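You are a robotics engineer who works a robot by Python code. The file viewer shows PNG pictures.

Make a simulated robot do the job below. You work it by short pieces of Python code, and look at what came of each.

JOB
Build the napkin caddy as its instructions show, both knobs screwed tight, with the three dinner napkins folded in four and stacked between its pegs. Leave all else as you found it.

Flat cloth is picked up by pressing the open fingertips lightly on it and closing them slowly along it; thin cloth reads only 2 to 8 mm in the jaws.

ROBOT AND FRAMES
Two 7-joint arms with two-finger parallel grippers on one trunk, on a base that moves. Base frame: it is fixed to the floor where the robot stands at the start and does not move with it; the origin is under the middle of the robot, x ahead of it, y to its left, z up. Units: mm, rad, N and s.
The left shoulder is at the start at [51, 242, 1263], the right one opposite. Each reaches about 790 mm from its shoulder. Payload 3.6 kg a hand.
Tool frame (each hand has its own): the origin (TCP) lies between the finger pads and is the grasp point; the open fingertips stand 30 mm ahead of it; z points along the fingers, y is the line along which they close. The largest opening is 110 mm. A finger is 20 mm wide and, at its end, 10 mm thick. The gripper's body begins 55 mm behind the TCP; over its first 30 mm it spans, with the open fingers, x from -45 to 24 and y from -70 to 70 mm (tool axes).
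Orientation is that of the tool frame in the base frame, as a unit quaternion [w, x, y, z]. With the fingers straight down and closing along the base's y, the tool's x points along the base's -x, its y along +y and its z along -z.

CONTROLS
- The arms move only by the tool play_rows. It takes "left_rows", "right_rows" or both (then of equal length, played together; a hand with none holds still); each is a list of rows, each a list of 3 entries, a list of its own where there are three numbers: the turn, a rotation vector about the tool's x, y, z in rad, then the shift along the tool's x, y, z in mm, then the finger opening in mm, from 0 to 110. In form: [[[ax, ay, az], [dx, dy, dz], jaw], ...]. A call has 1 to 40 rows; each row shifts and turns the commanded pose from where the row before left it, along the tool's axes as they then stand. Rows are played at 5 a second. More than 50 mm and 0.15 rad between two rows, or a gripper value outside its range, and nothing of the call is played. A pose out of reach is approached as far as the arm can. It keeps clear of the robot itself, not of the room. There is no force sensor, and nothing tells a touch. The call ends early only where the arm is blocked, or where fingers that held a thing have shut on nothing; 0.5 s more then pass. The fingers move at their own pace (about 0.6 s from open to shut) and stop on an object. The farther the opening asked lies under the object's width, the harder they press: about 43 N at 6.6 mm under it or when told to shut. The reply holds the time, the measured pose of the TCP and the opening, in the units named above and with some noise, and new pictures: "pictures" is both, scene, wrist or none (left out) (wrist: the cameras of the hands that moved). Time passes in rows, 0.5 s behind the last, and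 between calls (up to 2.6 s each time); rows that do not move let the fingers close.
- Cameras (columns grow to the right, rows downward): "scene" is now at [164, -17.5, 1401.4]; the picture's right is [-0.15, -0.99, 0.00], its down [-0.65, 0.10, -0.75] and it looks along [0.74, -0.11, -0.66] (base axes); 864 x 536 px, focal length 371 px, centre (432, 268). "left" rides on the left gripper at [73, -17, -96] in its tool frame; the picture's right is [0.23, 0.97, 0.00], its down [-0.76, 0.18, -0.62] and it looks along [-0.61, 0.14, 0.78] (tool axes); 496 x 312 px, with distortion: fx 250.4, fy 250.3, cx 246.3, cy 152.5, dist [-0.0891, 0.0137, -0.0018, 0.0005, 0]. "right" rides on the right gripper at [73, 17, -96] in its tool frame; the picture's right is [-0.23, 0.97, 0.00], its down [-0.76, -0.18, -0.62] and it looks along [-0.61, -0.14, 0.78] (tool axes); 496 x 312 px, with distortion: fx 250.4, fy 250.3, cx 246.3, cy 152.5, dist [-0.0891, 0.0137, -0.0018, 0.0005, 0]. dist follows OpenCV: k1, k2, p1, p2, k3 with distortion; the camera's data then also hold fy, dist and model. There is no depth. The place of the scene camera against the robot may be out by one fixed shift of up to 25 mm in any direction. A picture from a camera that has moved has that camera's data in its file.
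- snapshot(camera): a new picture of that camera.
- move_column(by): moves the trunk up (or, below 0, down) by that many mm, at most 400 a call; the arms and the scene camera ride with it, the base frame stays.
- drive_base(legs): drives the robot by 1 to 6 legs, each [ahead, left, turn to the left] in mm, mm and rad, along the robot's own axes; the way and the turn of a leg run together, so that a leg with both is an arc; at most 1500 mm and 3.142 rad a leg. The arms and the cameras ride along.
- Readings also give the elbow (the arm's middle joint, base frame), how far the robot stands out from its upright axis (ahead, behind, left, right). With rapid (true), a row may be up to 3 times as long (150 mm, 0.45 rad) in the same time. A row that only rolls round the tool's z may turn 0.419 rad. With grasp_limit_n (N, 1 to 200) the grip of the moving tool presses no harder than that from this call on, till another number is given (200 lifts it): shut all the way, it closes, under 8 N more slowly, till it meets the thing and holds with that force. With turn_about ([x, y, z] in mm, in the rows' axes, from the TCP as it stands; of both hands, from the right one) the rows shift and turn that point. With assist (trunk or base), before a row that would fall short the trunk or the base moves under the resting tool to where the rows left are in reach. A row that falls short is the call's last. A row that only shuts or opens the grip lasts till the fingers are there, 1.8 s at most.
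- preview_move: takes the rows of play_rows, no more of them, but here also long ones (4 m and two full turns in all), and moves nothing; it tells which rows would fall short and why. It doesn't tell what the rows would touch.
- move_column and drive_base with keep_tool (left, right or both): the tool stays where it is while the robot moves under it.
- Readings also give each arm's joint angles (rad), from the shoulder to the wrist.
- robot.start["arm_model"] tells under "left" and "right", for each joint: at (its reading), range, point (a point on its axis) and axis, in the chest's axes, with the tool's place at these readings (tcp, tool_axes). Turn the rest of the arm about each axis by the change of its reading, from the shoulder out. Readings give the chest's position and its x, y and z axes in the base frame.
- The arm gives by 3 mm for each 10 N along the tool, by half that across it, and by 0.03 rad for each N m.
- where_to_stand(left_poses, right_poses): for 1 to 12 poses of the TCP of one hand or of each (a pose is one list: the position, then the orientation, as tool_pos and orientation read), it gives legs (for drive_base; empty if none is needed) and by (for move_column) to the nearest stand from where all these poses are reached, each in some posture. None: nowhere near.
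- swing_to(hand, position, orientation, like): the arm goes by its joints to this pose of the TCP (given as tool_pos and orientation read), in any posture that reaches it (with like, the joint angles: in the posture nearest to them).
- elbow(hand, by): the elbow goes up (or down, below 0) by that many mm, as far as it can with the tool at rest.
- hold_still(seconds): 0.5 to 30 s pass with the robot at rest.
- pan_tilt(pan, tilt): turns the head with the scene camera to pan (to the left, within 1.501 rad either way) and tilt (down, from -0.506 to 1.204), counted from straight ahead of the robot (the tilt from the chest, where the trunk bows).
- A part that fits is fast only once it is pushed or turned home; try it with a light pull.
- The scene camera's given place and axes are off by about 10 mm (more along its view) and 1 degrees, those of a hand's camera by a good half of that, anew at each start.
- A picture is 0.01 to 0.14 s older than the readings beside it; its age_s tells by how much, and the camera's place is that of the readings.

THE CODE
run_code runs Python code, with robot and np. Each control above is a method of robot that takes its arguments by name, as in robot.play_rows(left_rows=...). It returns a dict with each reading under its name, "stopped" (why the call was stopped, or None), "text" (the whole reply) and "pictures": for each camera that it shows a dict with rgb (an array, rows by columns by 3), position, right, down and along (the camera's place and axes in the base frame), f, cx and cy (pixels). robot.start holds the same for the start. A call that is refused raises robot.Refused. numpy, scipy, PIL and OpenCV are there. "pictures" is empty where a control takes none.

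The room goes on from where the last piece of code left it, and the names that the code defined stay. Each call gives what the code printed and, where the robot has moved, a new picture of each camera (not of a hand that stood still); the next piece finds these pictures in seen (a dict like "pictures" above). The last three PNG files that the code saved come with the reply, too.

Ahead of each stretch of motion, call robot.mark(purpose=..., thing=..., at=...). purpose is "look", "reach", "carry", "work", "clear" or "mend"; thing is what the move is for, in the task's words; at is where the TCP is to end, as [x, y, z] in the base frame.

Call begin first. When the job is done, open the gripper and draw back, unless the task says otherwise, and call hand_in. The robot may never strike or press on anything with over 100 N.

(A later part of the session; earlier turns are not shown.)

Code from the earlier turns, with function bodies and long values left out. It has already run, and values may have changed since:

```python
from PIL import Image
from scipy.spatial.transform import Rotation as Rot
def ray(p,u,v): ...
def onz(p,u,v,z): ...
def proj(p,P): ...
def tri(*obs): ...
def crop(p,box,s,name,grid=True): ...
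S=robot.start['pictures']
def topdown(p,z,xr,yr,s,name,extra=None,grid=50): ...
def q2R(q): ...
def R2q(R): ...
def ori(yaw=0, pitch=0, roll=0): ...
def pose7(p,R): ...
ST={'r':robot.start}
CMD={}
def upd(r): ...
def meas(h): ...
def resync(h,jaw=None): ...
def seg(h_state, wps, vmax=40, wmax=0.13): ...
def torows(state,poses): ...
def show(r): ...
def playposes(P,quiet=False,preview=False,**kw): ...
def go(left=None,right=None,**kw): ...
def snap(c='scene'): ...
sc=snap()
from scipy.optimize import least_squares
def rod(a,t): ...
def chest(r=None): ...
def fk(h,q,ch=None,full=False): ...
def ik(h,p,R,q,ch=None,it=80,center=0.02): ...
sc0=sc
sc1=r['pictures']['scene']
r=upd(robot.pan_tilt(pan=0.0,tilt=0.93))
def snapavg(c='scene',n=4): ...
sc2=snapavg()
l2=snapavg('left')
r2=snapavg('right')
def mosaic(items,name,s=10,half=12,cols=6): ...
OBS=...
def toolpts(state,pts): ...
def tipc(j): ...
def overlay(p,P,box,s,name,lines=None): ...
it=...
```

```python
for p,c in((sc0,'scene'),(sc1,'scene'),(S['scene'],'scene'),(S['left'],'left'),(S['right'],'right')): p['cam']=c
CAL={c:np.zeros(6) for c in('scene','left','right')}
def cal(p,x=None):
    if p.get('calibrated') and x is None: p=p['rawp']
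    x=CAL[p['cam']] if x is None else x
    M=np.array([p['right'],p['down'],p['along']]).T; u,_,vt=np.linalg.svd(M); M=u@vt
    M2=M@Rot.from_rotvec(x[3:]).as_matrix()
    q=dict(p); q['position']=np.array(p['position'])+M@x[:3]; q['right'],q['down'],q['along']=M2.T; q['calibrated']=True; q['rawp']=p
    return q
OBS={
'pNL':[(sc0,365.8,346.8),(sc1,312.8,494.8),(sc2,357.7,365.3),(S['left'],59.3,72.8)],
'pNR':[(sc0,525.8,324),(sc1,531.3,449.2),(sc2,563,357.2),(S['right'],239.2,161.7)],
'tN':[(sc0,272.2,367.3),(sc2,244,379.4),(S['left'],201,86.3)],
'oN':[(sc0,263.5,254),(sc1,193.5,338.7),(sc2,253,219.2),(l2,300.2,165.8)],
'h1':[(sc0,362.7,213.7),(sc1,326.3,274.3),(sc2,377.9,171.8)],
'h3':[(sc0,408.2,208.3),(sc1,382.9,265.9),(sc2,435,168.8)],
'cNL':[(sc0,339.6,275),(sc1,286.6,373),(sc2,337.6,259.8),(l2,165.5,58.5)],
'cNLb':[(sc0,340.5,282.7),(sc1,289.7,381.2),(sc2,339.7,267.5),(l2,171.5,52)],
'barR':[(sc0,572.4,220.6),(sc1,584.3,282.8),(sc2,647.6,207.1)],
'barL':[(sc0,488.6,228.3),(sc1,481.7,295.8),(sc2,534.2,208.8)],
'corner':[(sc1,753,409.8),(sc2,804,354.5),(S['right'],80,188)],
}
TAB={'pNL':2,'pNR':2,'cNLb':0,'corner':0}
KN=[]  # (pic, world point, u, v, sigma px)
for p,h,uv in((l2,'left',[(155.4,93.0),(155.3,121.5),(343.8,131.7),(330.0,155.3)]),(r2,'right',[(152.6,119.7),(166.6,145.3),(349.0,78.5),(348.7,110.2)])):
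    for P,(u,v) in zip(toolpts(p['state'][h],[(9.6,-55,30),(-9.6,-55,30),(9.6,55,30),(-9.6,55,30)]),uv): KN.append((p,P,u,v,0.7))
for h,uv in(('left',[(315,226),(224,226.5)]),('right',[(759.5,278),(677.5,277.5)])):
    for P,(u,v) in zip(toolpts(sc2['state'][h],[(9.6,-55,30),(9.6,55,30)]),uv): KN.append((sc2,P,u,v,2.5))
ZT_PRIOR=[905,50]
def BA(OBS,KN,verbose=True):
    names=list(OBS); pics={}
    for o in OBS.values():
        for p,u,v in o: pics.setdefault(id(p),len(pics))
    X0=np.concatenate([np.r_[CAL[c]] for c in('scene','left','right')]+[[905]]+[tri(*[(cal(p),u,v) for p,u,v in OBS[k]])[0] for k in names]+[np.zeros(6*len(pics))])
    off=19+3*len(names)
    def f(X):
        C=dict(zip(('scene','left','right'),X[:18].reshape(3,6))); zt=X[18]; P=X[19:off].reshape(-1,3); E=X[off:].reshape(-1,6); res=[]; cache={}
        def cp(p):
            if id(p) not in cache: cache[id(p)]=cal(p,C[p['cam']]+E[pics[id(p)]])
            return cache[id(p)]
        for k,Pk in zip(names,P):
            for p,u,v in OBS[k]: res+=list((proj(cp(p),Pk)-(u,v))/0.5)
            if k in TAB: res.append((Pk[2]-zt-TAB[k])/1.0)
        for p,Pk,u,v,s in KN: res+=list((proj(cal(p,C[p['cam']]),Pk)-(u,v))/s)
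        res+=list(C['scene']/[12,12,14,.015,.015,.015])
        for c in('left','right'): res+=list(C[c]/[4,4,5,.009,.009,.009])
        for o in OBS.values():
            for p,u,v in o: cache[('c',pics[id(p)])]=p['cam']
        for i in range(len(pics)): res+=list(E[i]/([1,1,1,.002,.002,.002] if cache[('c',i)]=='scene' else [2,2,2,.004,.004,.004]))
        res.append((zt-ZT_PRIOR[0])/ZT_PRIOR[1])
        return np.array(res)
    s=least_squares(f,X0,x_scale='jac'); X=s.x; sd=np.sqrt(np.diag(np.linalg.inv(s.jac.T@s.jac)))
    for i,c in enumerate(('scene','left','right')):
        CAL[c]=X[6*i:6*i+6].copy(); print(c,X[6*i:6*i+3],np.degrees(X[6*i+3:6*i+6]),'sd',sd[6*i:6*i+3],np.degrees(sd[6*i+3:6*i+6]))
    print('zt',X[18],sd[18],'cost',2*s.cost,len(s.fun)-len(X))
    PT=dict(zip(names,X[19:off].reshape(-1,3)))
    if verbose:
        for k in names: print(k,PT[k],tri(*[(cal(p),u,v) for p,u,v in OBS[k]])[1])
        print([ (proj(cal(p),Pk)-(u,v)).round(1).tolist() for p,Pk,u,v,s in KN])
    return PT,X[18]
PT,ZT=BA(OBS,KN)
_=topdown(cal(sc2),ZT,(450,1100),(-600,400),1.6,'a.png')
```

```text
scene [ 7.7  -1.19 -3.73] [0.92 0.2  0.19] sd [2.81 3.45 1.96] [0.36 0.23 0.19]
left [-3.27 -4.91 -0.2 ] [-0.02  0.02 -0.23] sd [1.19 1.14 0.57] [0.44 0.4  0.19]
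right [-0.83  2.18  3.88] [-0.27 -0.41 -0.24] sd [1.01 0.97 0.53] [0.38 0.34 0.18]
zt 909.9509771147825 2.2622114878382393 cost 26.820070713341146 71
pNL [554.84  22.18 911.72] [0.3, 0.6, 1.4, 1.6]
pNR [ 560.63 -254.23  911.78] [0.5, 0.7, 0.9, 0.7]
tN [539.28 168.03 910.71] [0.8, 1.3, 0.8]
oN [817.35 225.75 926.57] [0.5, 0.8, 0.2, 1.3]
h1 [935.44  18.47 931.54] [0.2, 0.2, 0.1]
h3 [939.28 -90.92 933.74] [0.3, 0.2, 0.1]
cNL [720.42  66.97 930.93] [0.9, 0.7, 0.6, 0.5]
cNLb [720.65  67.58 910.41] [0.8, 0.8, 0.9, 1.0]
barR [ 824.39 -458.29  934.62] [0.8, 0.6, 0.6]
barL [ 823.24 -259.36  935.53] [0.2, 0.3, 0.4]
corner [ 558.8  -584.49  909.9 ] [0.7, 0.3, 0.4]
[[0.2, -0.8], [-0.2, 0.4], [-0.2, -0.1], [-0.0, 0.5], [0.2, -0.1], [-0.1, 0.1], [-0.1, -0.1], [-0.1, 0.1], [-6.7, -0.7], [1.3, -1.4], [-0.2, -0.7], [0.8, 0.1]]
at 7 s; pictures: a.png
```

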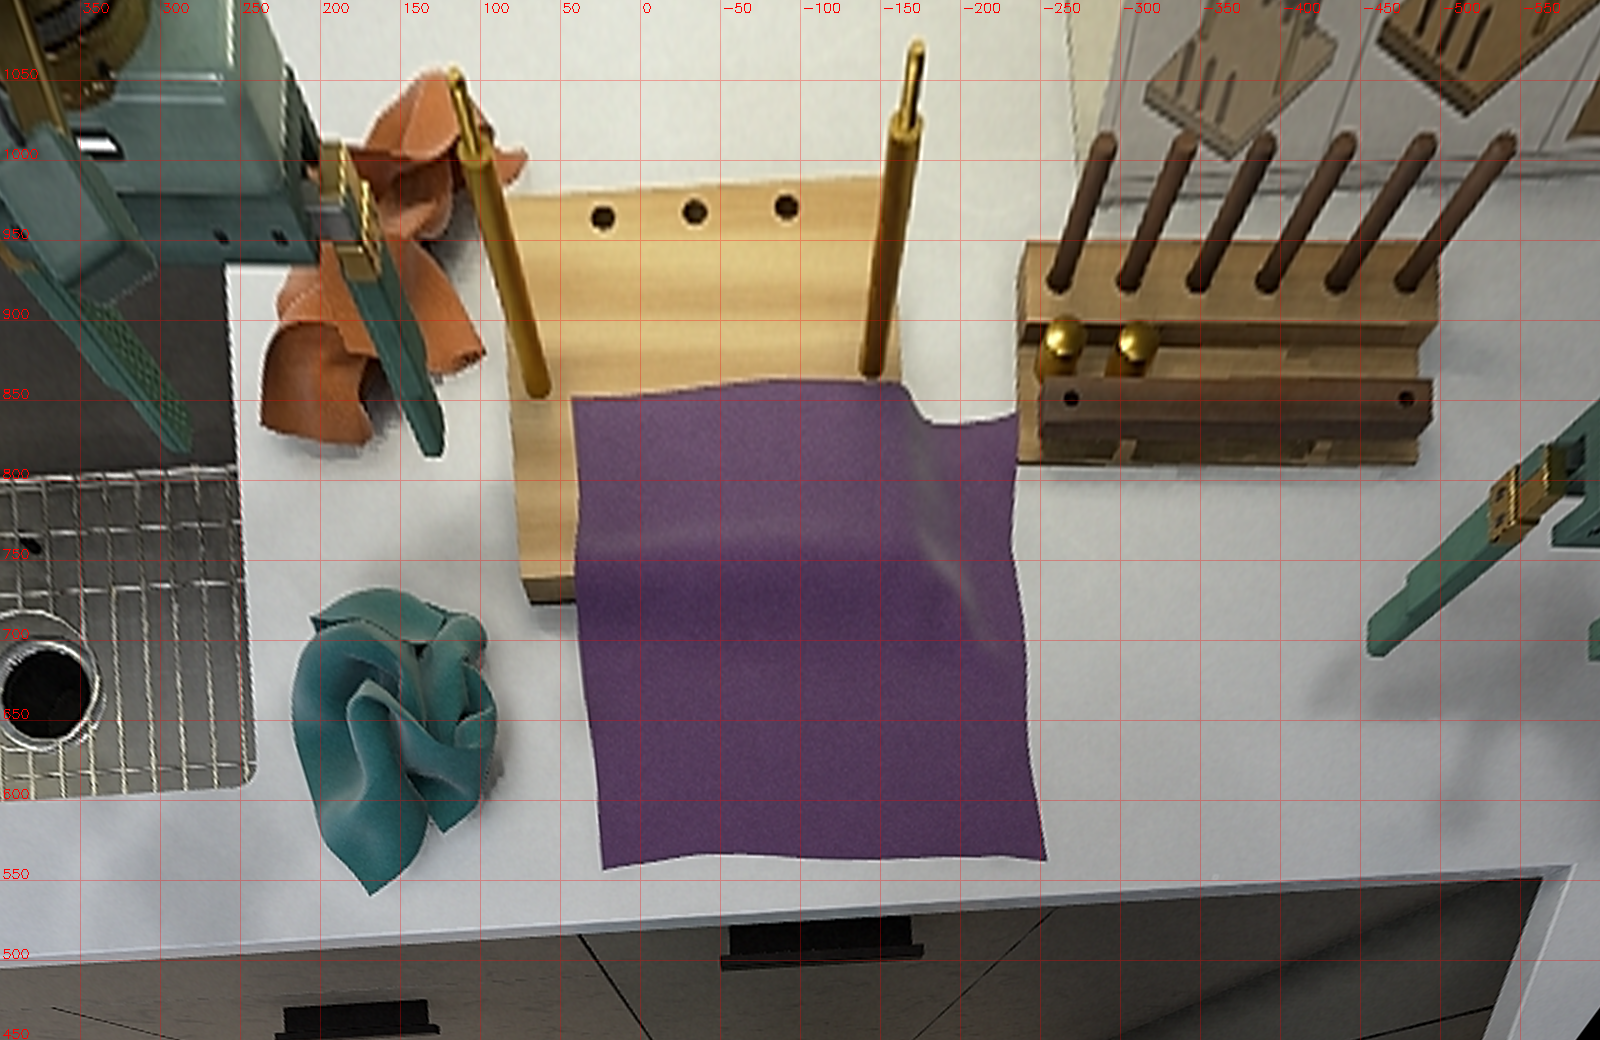

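```python
del KN[8]
PT,ZT=BA(OBS,KN,False)
c2=cal(sc2);c1=cal(sc1);c0=cal(sc0)
print('postL top',tri((c0,336.4,188),(c1,282.5,258),(c2,338.3,146.7)),'postR top',tri((c0,436,178),(c1,413,240),(c2,471.3,140)))
print('postL base',onz(c2,352,208.5,932),'postR base',onz(c2,465.7,202,932))
for nm,uv in dict(pNL=(357.7,365.3),pNR=(563,357.2),pFR=(516.5,213)).items(): print(nm,onz(c2,*uv,ZT+2))
print('pFL',onz(c2,363,211.5,934))
qr=np.array(ST['r']['right_joint angles'])
tp=[590,-230,1030]
q,e,ea,el=ik('right',tp,ori(90),[1.6,0.7,-1.9,1.9,1.89,-1.5,-0.04]);print(q,e,ea,el)
for t in np.linspace(0,1,11):
    p,R=fk('right',qr+(q-qr)*t); print(round(t,1),p.round(),(p+30*R[:,2]).round(),(p+R@[73,17,-96]).round())
qR=q
go(left=[dict(p=[620,-25,1010],R=ori(-90),j=40)],preview=True)
```

```text
scene [ 9.72 -1.27 -2.53] [0.88 0.16 0.24] sd [2.9  3.51 2.  ] [0.36 0.23 0.19]
left [-2.98 -4.84 -0.22] [ 0.01 -0.09 -0.23] sd [1.19 1.15 0.57] [0.44 0.4  0.19]
right [-0.94  2.28  3.92] [-0.23 -0.37 -0.23] sd [1.01 0.97 0.53] [0.38 0.34 0.18]
zt 909.361727115572 2.290472885496181 cost 17.9287972748117 69
postL top (array([ 837.3,   55.1, 1054.2]), [0.4, 0.6, 0.2]) postR top (array([ 852.2, -144.5, 1052. ]), [0.9, 0.4, 0.5])
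postL base [834.49  55.25 932.  ] postR base [ 846.62 -143.78  932.  ]
pNL [556.17  20.79 911.36]
pNR [ 561.62 -254.59  911.36]
pFR [ 838.26 -236.21  911.36]
pFL [824.51  34.95 934.  ]
[ 1.63  0.76 -1.68  2.12  2.03 -1.77  0.33] 3.639754730461873e-13 7.462824507773015e-16 [ 498.59 -502.82 1251.98]
0.0 [ 651. -465. 1009.] [ 651. -464.  979.] [ 579. -447. 1105.]
0.1 [ 671. -370. 1024.] [ 673. -359.  996.] [ 597. -368. 1121.]
0.2 [ 692. -290. 1060.] [ 698. -271. 1038.] [ 624. -302. 1161.]
0.3 [ 717. -236. 1105.] [ 727. -213. 1089.] [ 661. -266. 1209.]
0.4 [ 745. -210. 1139.] [ 761. -187. 1129.] [ 704. -261. 1242.]
0.5 [ 769. -205. 1151.] [ 789. -185. 1142.] [ 740. -278. 1244.]
0.6 [ 778. -211. 1135.] [ 801. -195. 1124.] [ 753. -300. 1215.]
0.7 [ 764. -218. 1101.] [ 785. -207. 1083.] [ 735. -314. 1170.]
0.8 [ 722. -222. 1062.] [ 739. -215. 1039.] [ 689. -316. 1133.]
0.9 [ 660. -225. 1036.] [ 669. -221. 1008.] [ 630. -311. 1117.]
1.0 [ 590. -230. 1030.] [ 590. -230. 1000.] [ 573. -303. 1126.]
every row is in reach
at 7 s; pictures: scene
```

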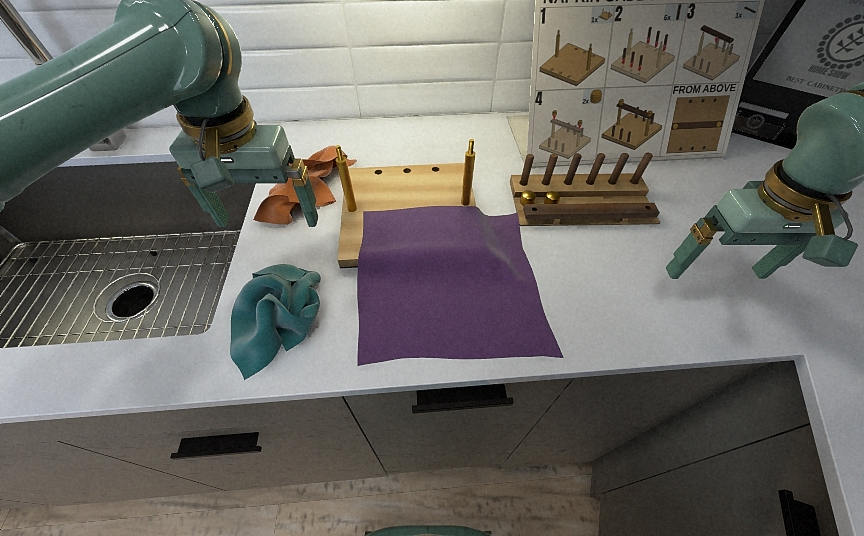

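```python
robot.mark(purpose='reach',thing='purple napkin',at=[630,-205,952])
r=upd(robot.swing_to(hand='right',position=[600,-225,1020],orientation=R2q(ori(92)),like=[float(a) for a in qR])); print(r['text'])
resync('right',110)
r=go(left=[dict(p=[640,30,1020],R=ori(-65),j=60),dict(p=[630,-22,975],R=ori(-88),j=44,v=30),dict(p=[630,-22,952],v=15)],
     right=[dict(p=[630,-205,975],R=ori(92),j=44,n=11),dict(p=[630,-205,952],v=15)])
```

```text
time_s: 12.0
left_tool_pos: [714.9, 139.2, 1056.3]
left_orientation: [-0.001, 0.011, 1.0, 0.001]
left_opening: 109.9
left_joint angles: [1.368, 0.668, -1.203, 1.637, 2.133, -2.206, 1.679]
left_elbow: [520.1, 347.9, 1198.0]
right_tool_pos: [599.9, -224.9, 1019.9]
right_orientation: [-0.001, 0.719, -0.695, -0.001]
right_opening: 109.9
right_joint angles: [1.607, 0.737, -1.689, 2.077, 2.004, -1.749, 0.267]
right_elbow: [504.0, -495.9, 1246.0]
trunk travel left (down, up): [-378.0, 386.0]
robot x, y, heading: [211.1, -63.2, -0.016]
stands out: [560.0, 320.0, 490.0, 490.0]
chest position: [241.1, -62.1, 1263.9]
chest axes: [[0.996, -0.015, -0.0877], [0.0151, 0.9999, 0.0], [0.0877, -0.0013, 0.9961]]
head pan, tilt: [-0.002, 0.932]
left [629.6 -21.9 952.6] open 43.9 err [-0.4  0.1  0.6] ang 0.007 q [0.983, 0.274, -1.126, 1.728, 1.82, -2.354, 0.567]
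right [ 630.4 -205.4  951.5] open 43.9 err [ 0.4 -0.4 -0.5] ang 0.003 q [1.447, 0.618, -1.7, 1.866, 1.829, -1.655, 0.161]
t 15.3 stopped None chest [240.9, -62.2, 1264.3]
at 15 s; pictures: scene, right, left
```

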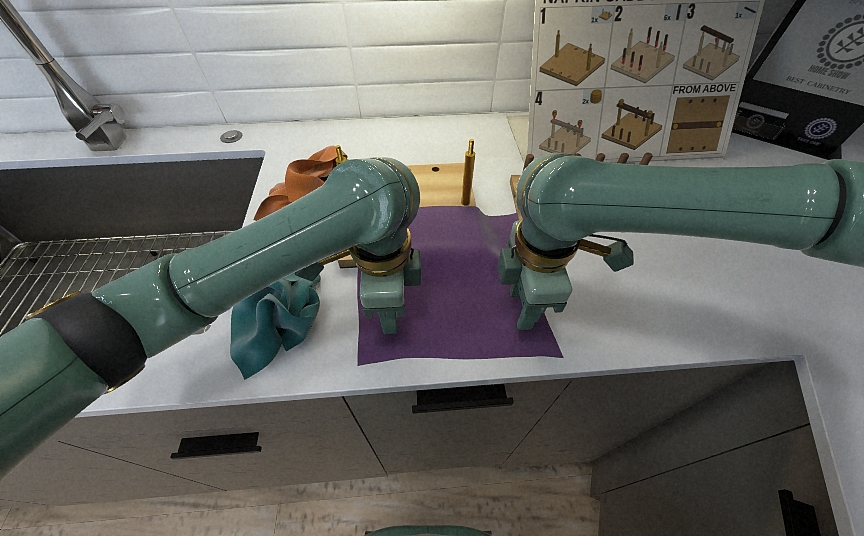

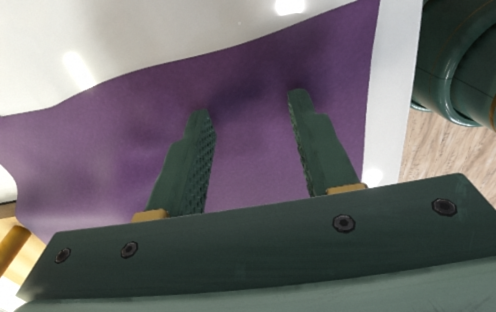

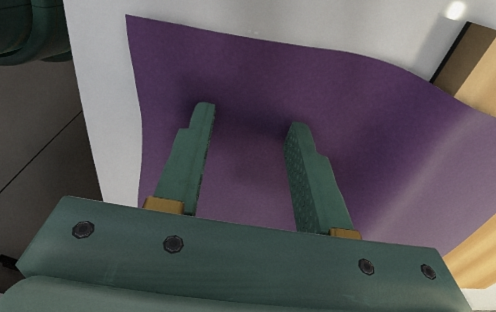

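```python
robot.mark(purpose='reach',thing='purple napkin',at=[630,-205,939])
def errs(n=1):
    return {h:meas(h)[0]-CMD[h][0] for h in CMD}
def touch(hands,step=2.0,thr=1.3,maxd=16,base=None):
    base=base or {h:0 for h in hands}; act=list(hands); d=0
    while act and d<maxd:
        r=go(**{h:[dict(d=[0,0,-step],n=1)] for h in act},quiet=True); d+=step
        e=errs(); print({h:(round(CMD[h][0][2],1),meas(h)[0][2],e[h].round(1)) for h in hands})
        act=[h for h in act if e[h][2]-base[h]<thr]
        if r['stopped']: break
r=go(left=[dict(p=[630,-22,944],n=2)],right=[dict(p=[630,-205,944],n=2)])
touch(['left','right'],maxd=10)
print(robot.snapshot(camera='left').keys())
```

```text
left [629.8 -22.3 946.1] open 43.9 err [-0.2 -0.3  2.1] ang 0.003 q [0.965, 0.271, -1.121, 1.716, 1.785, -2.339, 0.543]
right [ 629.8 -205.4  944.5] open 43.9 err [-0.2 -0.4  0.5] ang 0.003 q [1.429, 0.614, -1.703, 1.854, 1.81, -1.644, 0.152]
t 15.9 stopped None chest [240.1, -62.2, 1264.4]
{'left': (np.float64(942.0), np.float64(946.1), array([-0.3, -0.4,  4.1])), 'right': (np.float64(942.0), np.float64(944.4), array([ 0. , -0.3,  2.4]))}
dict_keys(['stopped', 'text', 'taken', 'pictures'])
at 16 s; pictures: scene, right, left
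```

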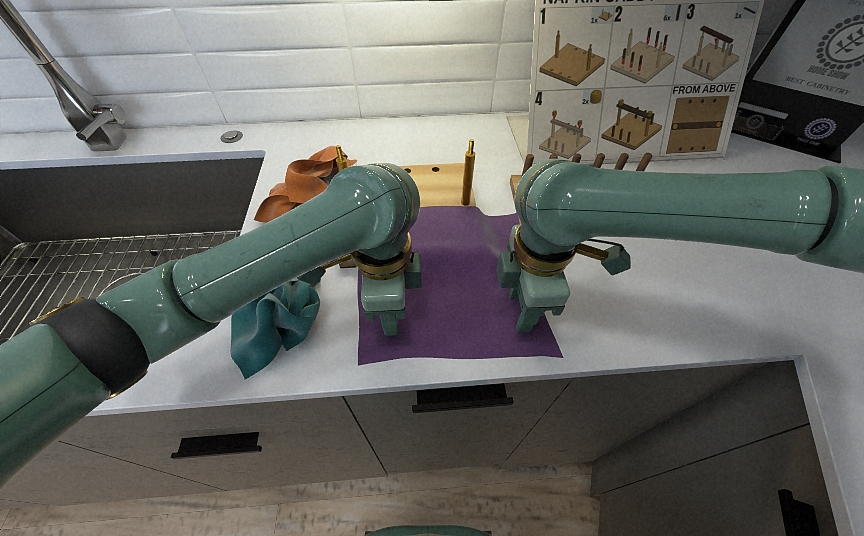

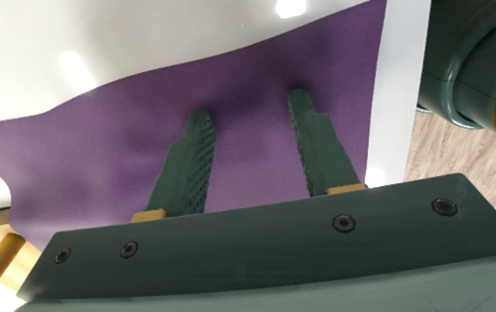

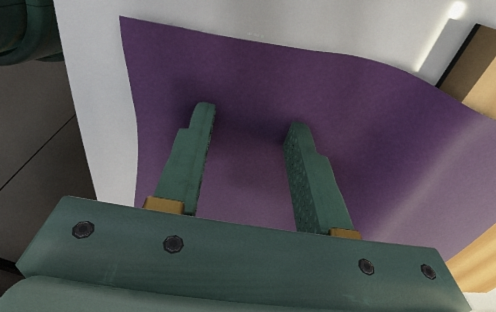

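```python
ZC={'left':946.1,'right':944.4}
robot.mark(purpose='work',thing='purple napkin',at=[585,-205,943])
r=go(left=[dict(p=[626,-22,944.5],n=1),dict(p=[585,-22,944.5],n=4)],right=[dict(p=[626,-205,942.8],n=1),dict(p=[585,-205,942.8],n=4)])
a=snapavg();_=topdown(cal(a),913,(450,950),(-400,250),2,'a.png')
```

```text
left [585.  -21.6 946.2] open 43.9 err [0.  0.4 1.7] ang 0.003 q [0.946, 0.319, -1.19, 1.89, 1.826, -2.358, 0.703]
right [ 585.9 -205.7  944.6] open 43.9 err [ 0.9 -0.7  1.8] ang 0.004 q [1.429, 0.665, -1.738, 2.028, 1.765, -1.648, 0.286]
t 17.8 stopped None chest [240.6, -62.2, 1264.3]
at 18 s; pictures: scene, right, left, a.png
```

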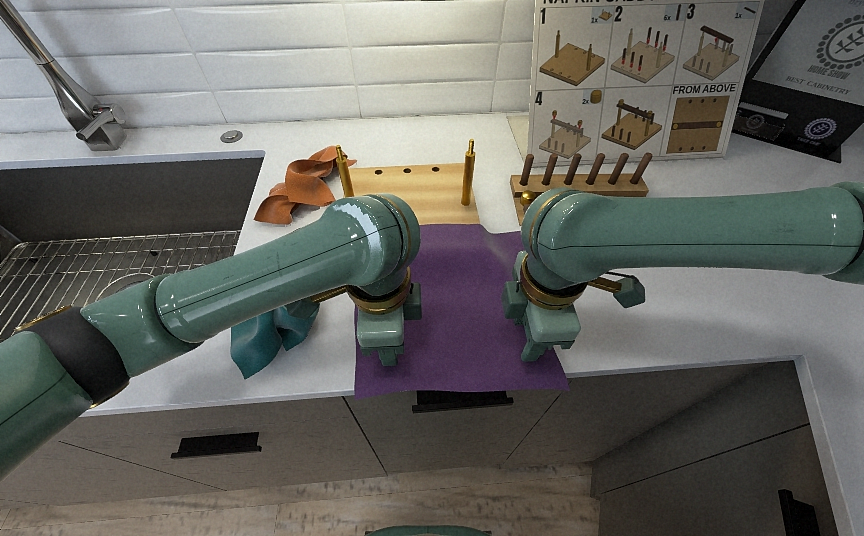

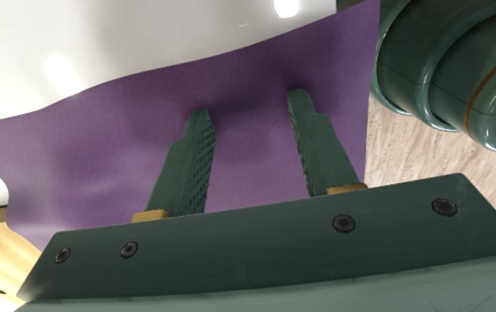

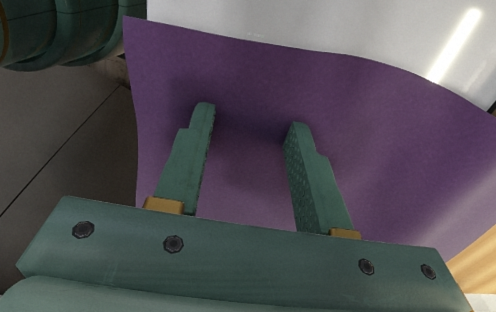

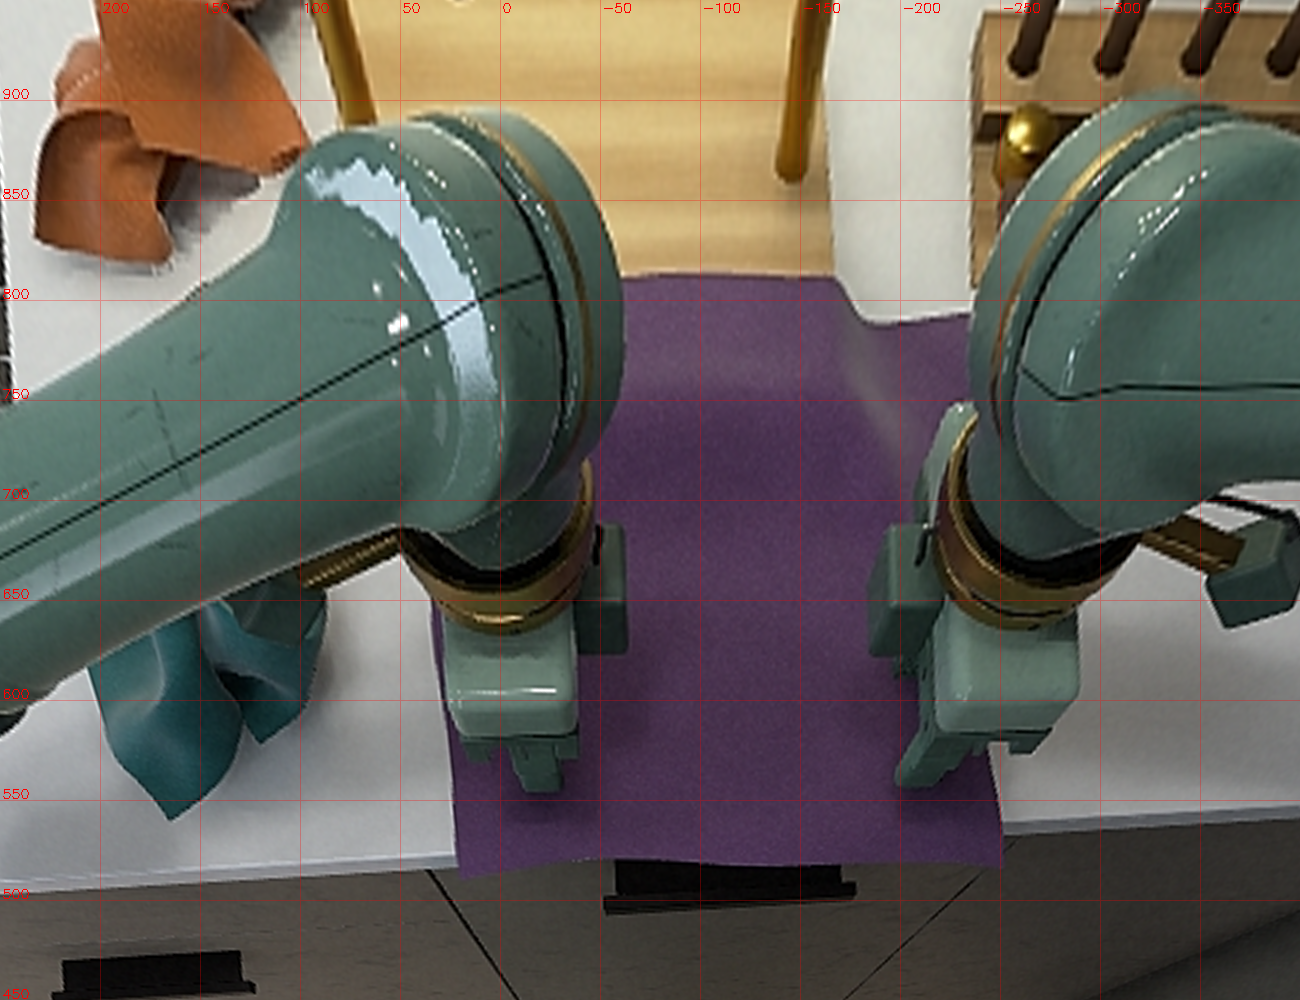

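```python
robot.mark(purpose='reach',thing='purple napkin',at=[656,-198,943])
r=go(left=[dict(p=[590,-22,958],n=1),dict(p=[650,-17,962],n=2),dict(p=[655,-16,950],n=1),dict(p=[655,-16,944.5],n=2)],
     right=[dict(p=[590,-205,957],n=1),dict(p=[651,-199,961],n=2),dict(p=[656.5,-198,949],n=1),dict(p=[656.5,-198,942.8],n=2)])
robot.mark(purpose='work',thing='purple napkin',at=[656,-198,943])
r=go(left=[dict(j=8,n=7),dict(j=0,n=1)],right=[dict(j=8,n=7),dict(j=0,n=1)])
```

```text
left [654.8 -15.6 946.2] open 43.9 err [-0.2  0.4  1.7] ang 0.002 q [0.97, 0.253, -1.072, 1.628, 1.758, -2.33, 0.449]
right [ 656.9 -197.7  944.1] open 43.9 err [0.4 0.3 1.3] ang 0.003 q [1.431, 0.557, -1.682, 1.731, 1.836, -1.646, 0.082]
t 19.4 stopped None chest [240.6, -62.2, 1264.2]
left [654.7 -15.8 946.2] open 1.8 err [-0.3  0.2  1.7] ang 0.005 q [0.969, 0.255, -1.07, 1.63, 1.754, -2.323, 0.447]
right [ 656.9 -197.7  944. ] open 1.6 err [0.4 0.3 1.2] ang 0.005 q [1.433, 0.555, -1.684, 1.73, 1.838, -1.649, 0.079]
t 23.2 stopped None chest [240.3, -62.2, 1264.0]
at 23 s; pictures: scene, right, left
```

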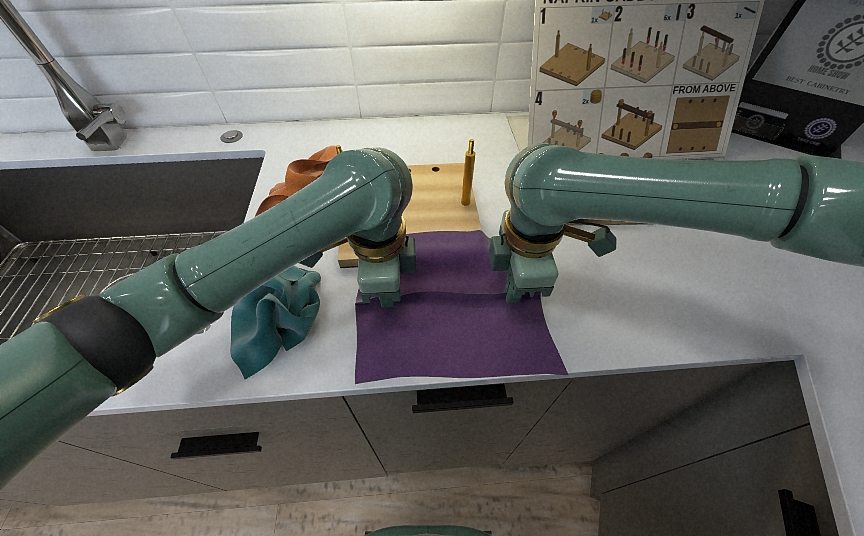

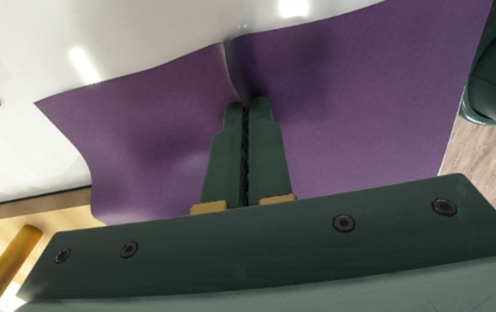

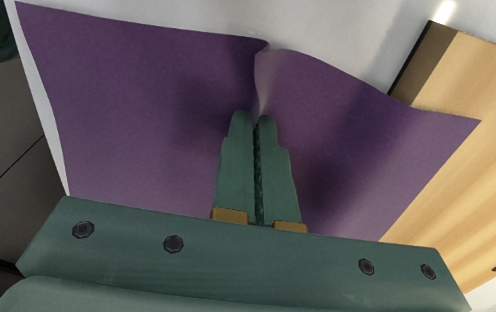

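```python
def tip2tcp(tip,R): return np.array(tip,float)-R.apply([0,0,30])
def lean(yaw,pitch,heading=0):
    # jaws turned by yaw (about the fingers), then fingers leaned forward by pitch along the heading
    return Rot.from_euler('z',heading,degrees=True)*Rot.from_euler('y',-pitch,degrees=True)*ori(yaw)
def W(tip,R,**k): return dict(p=tip2tcp(tip,R),R=R,**k)
robot.mark(purpose='work',thing='purple napkin',at=[665,-208,1080])
r=go(left=[W([655,-16,935],lean(-90,0,2),n=2),W([660,-20,1000],lean(-90,8,2),n=4),W([675,-26,1055],lean(-90,20,2),n=4)],
     right=[W([656.5,-198,933],lean(90,0,2),n=2),W([662,-202,998],lean(90,8,2),n=4),W([680,-208,1053],lean(90,20,2),n=4)])
```

```text
left [ 664.9  -25.4 1083.8] open 1.8 err [0.2 1.  0.6] ang 0.004 q [1.326, 0.309, -1.204, 1.911, 1.902, -2.417, 0.785]
right [ 670.  -208.6 1081.6] open 1.6 err [ 0.3 -0.2  0.4] ang 0.004 q [1.696, 0.693, -1.618, 2.054, 1.785, -1.745, 0.304]
t 25.6 stopped None chest [241.0, -62.2, 1263.1]
at 26 s; pictures: scene, right, left
```

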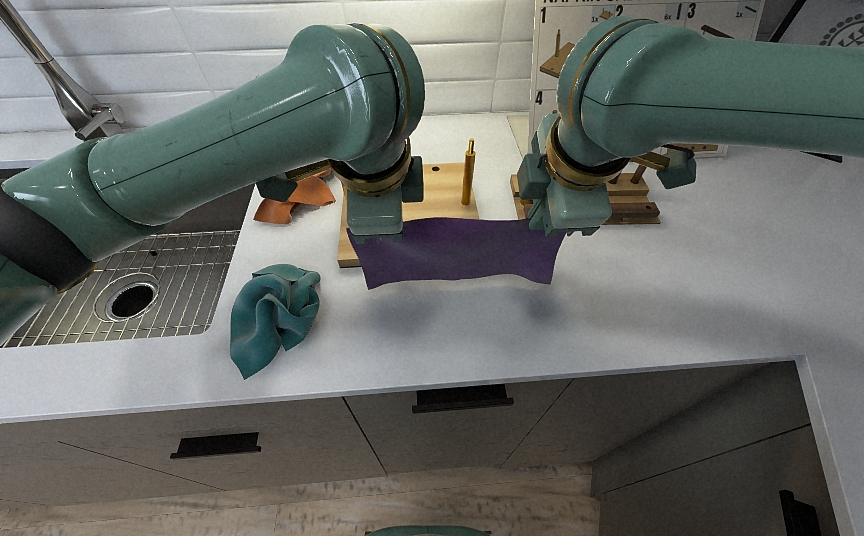

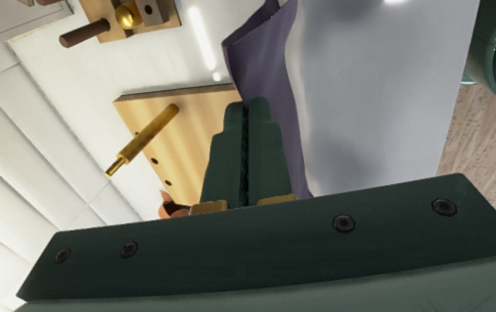

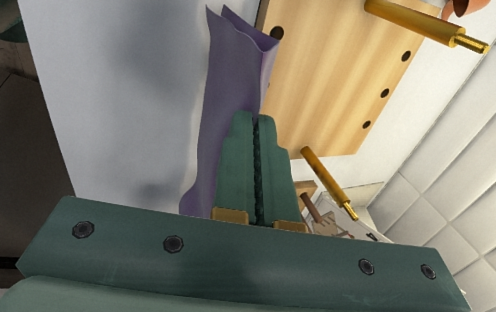

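```python
sc3=snapavg();l3=snapavg('left');r3=snapavg('right')
def laypath(x0,y,yaw,dx=0,dz=0,hd=2):
    return [W([x+dx,y,z+dz],lean(yaw,pt,hd),n=n) for x,z,pt,n in[(672,1030,24,2),(650,1001,28,3),(625,973,32,3),(600,947,35,3),(574,926,35,3)]]
L=laypath(0,-28,-90,-3,1);R_=laypath(0,-210,90,3,-1)
pv=go(left=L,right=R_,preview=True)
if 'every row' in pv['text']:
    robot.mark(purpose='work',thing='purple napkin',at=[560,-210,950])
    r=go(left=L,right=R_)
```

```text
every row is in reach
left [553.4 -27.5 952. ] open 1.8 err [-0.4  1.1  0.4] ang 0.002 q [0.941, 0.335, -1.559, 2.229, 1.222, -2.468, 1.072]
right [ 560.1 -210.5  949. ] open 1.6 err [ 0.3  0.1 -0.6] ang 0.004 q [1.272, 0.733, -1.885, 2.423, 0.948, -1.885, 0.812]
t 30.2 stopped None chest [240.4, -62.2, 1264.9]
at 30 s; pictures: scene, right, left
```

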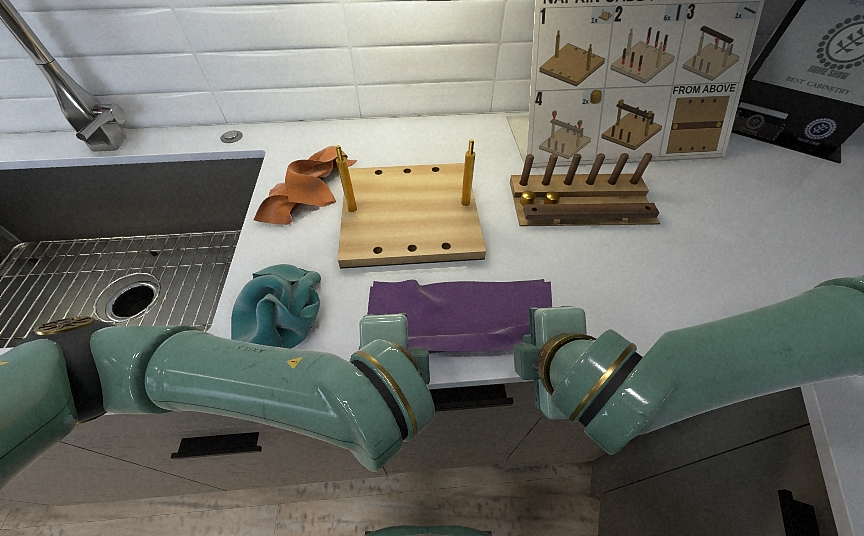

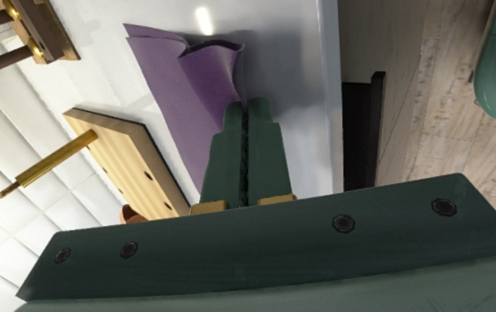

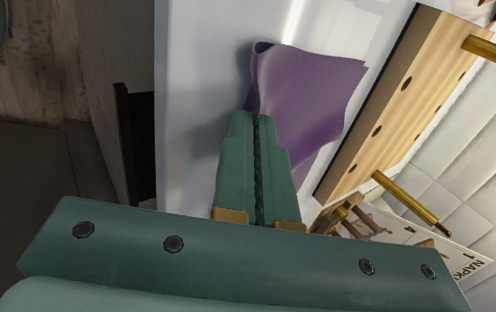

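```python
sc4=snapavg();l4=snapavg('left');r4=snapavg('right')
crop(sc4,(330,240,600,380),5,'a.png');crop(r4,(80,0,330,200),5,'b.png');crop(l4,(180,0,430,200),5,'c.png')
```

```text
at 30 s; pictures: a.png, b.png, c.png
```

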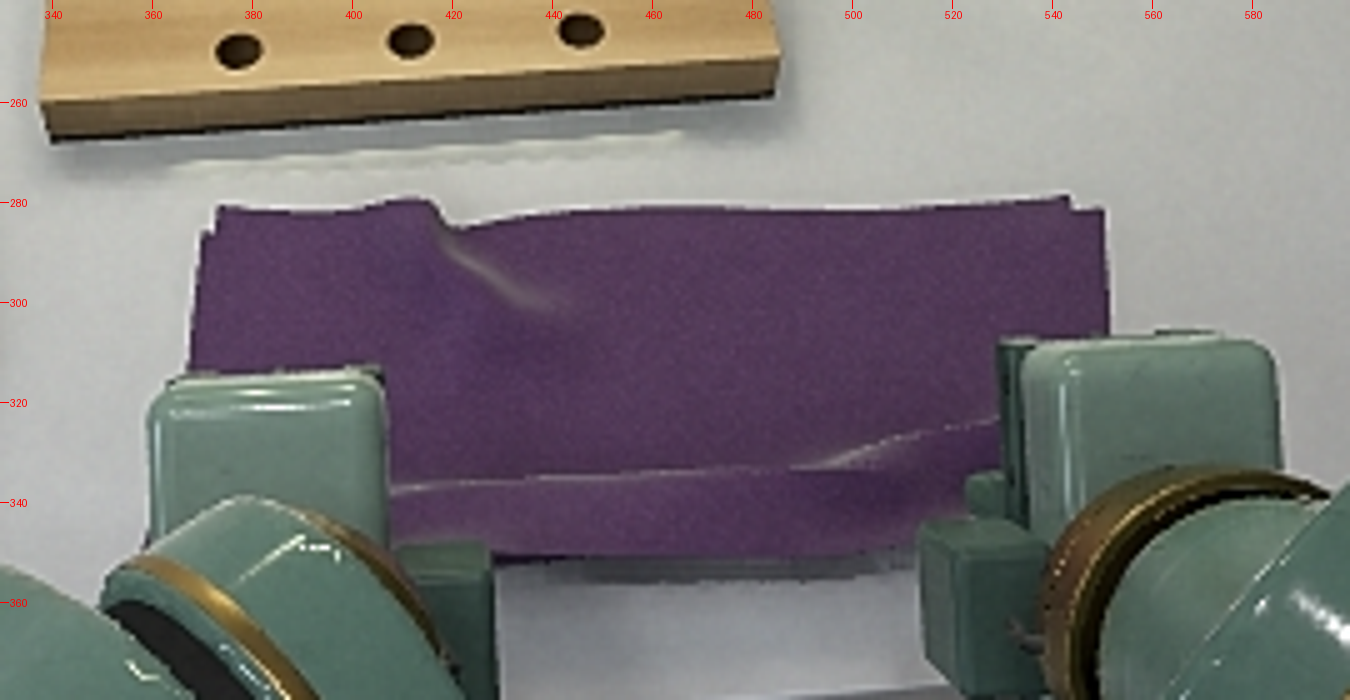

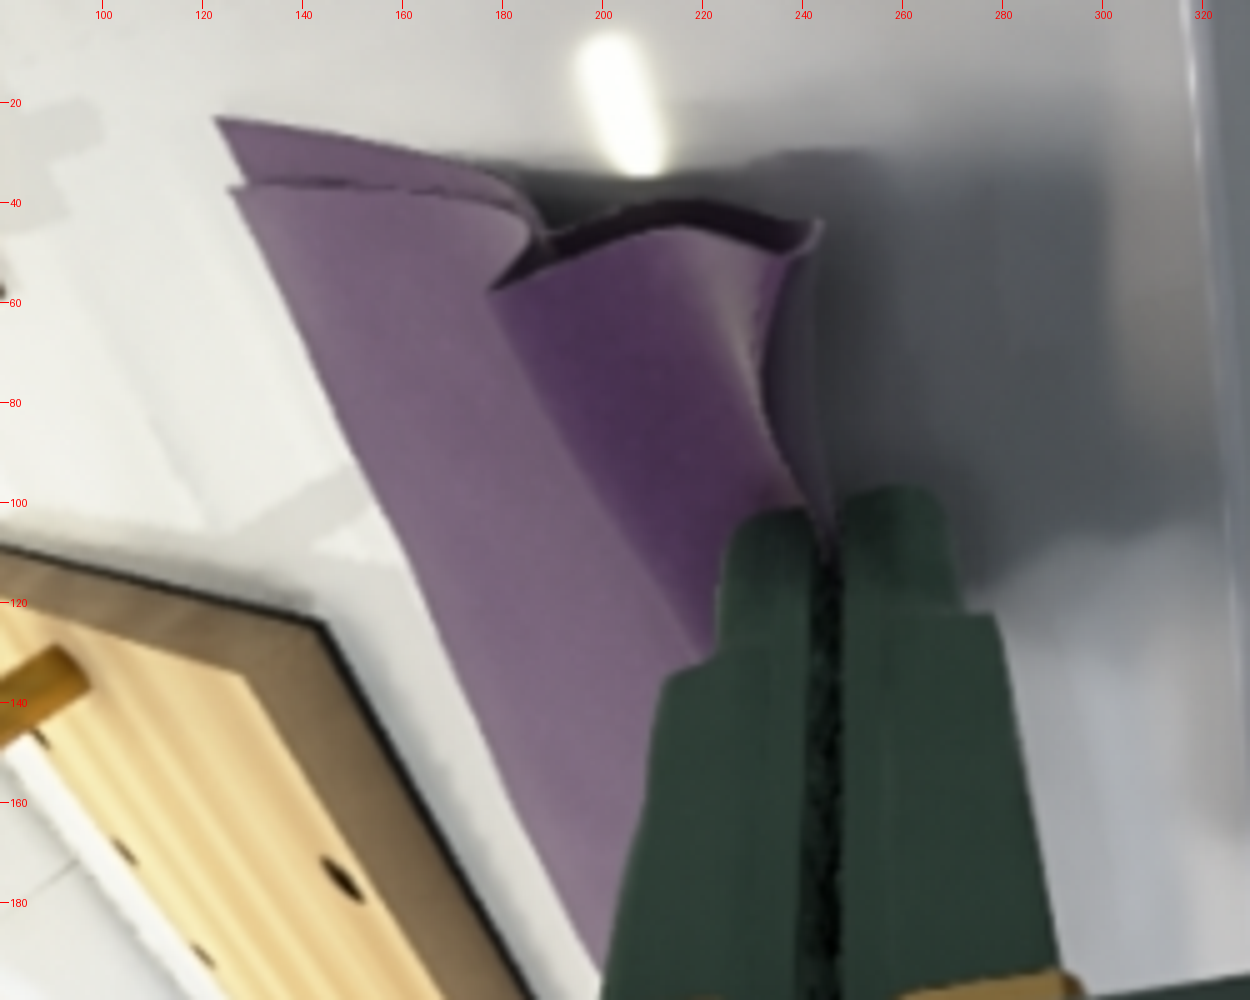

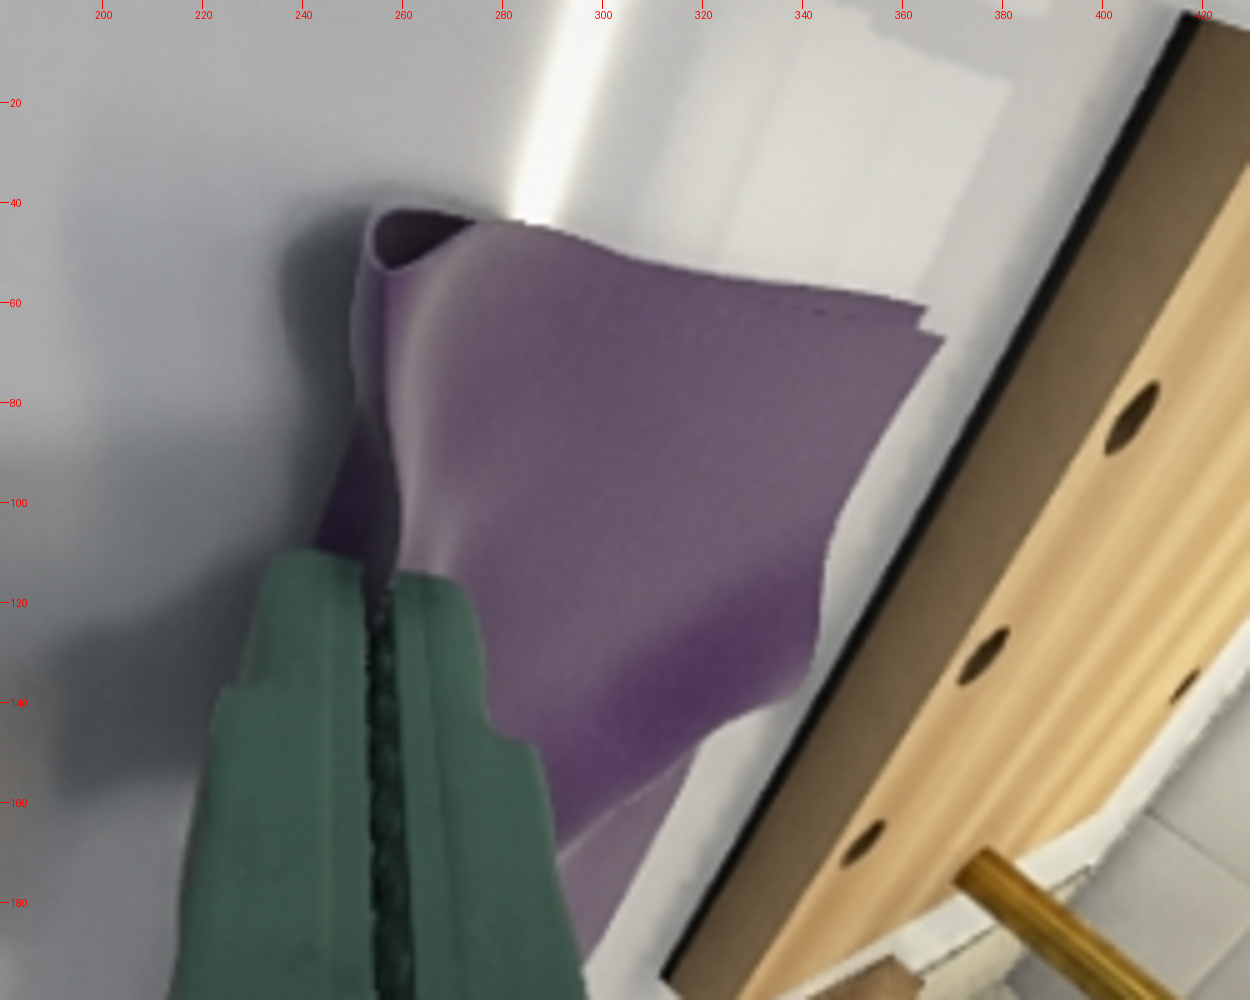

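```python
robot.mark(purpose='work',thing='purple napkin',at=[547,-212,949])
r=go(left=[dict(d=[-9,1,0],n=2)],right=[dict(d=[-14,-2,0],n=2)],quiet=True)
robot.mark(purpose='clear',thing='purple napkin',at=[520,-260,1030])
def rel(yaw): return [dict(d=[-2,0,4],j=14,n=2),dict(d=[-22,0,16],j=18,n=3),dict(d=[-4,0,25],n=1)]
r=go(left=rel(0)+[dict(p=[540,30,1040],R=lean(-70,20),j=44,v=30)],right=rel(0)+[dict(p=[545,-260,1040],R=lean(70,20),j=44,v=30)])
a=snapavg();_=topdown(cal(a),915,(450,950),(-400,250),2,'a.png')
```

```text
left [541.8 -26.1 956.1] open 13.8 err [  1.8 -56.1 -83.9] ang 0.408 q [0.211, 0.096, -0.97, 2.264, 0.562, -2.45, 0.227]
right [ 537.  -213.2  958.3] open 15.4 err [ -8.   46.8 -81.7] ang 0.459 q [1.257, 0.744, -1.892, 2.51, 0.979, -1.99, 0.892]
t 33.7 stopped None chest [240.6, -62.4, 1264.5]
at 34 s; pictures: scene, right, left, a.png
```

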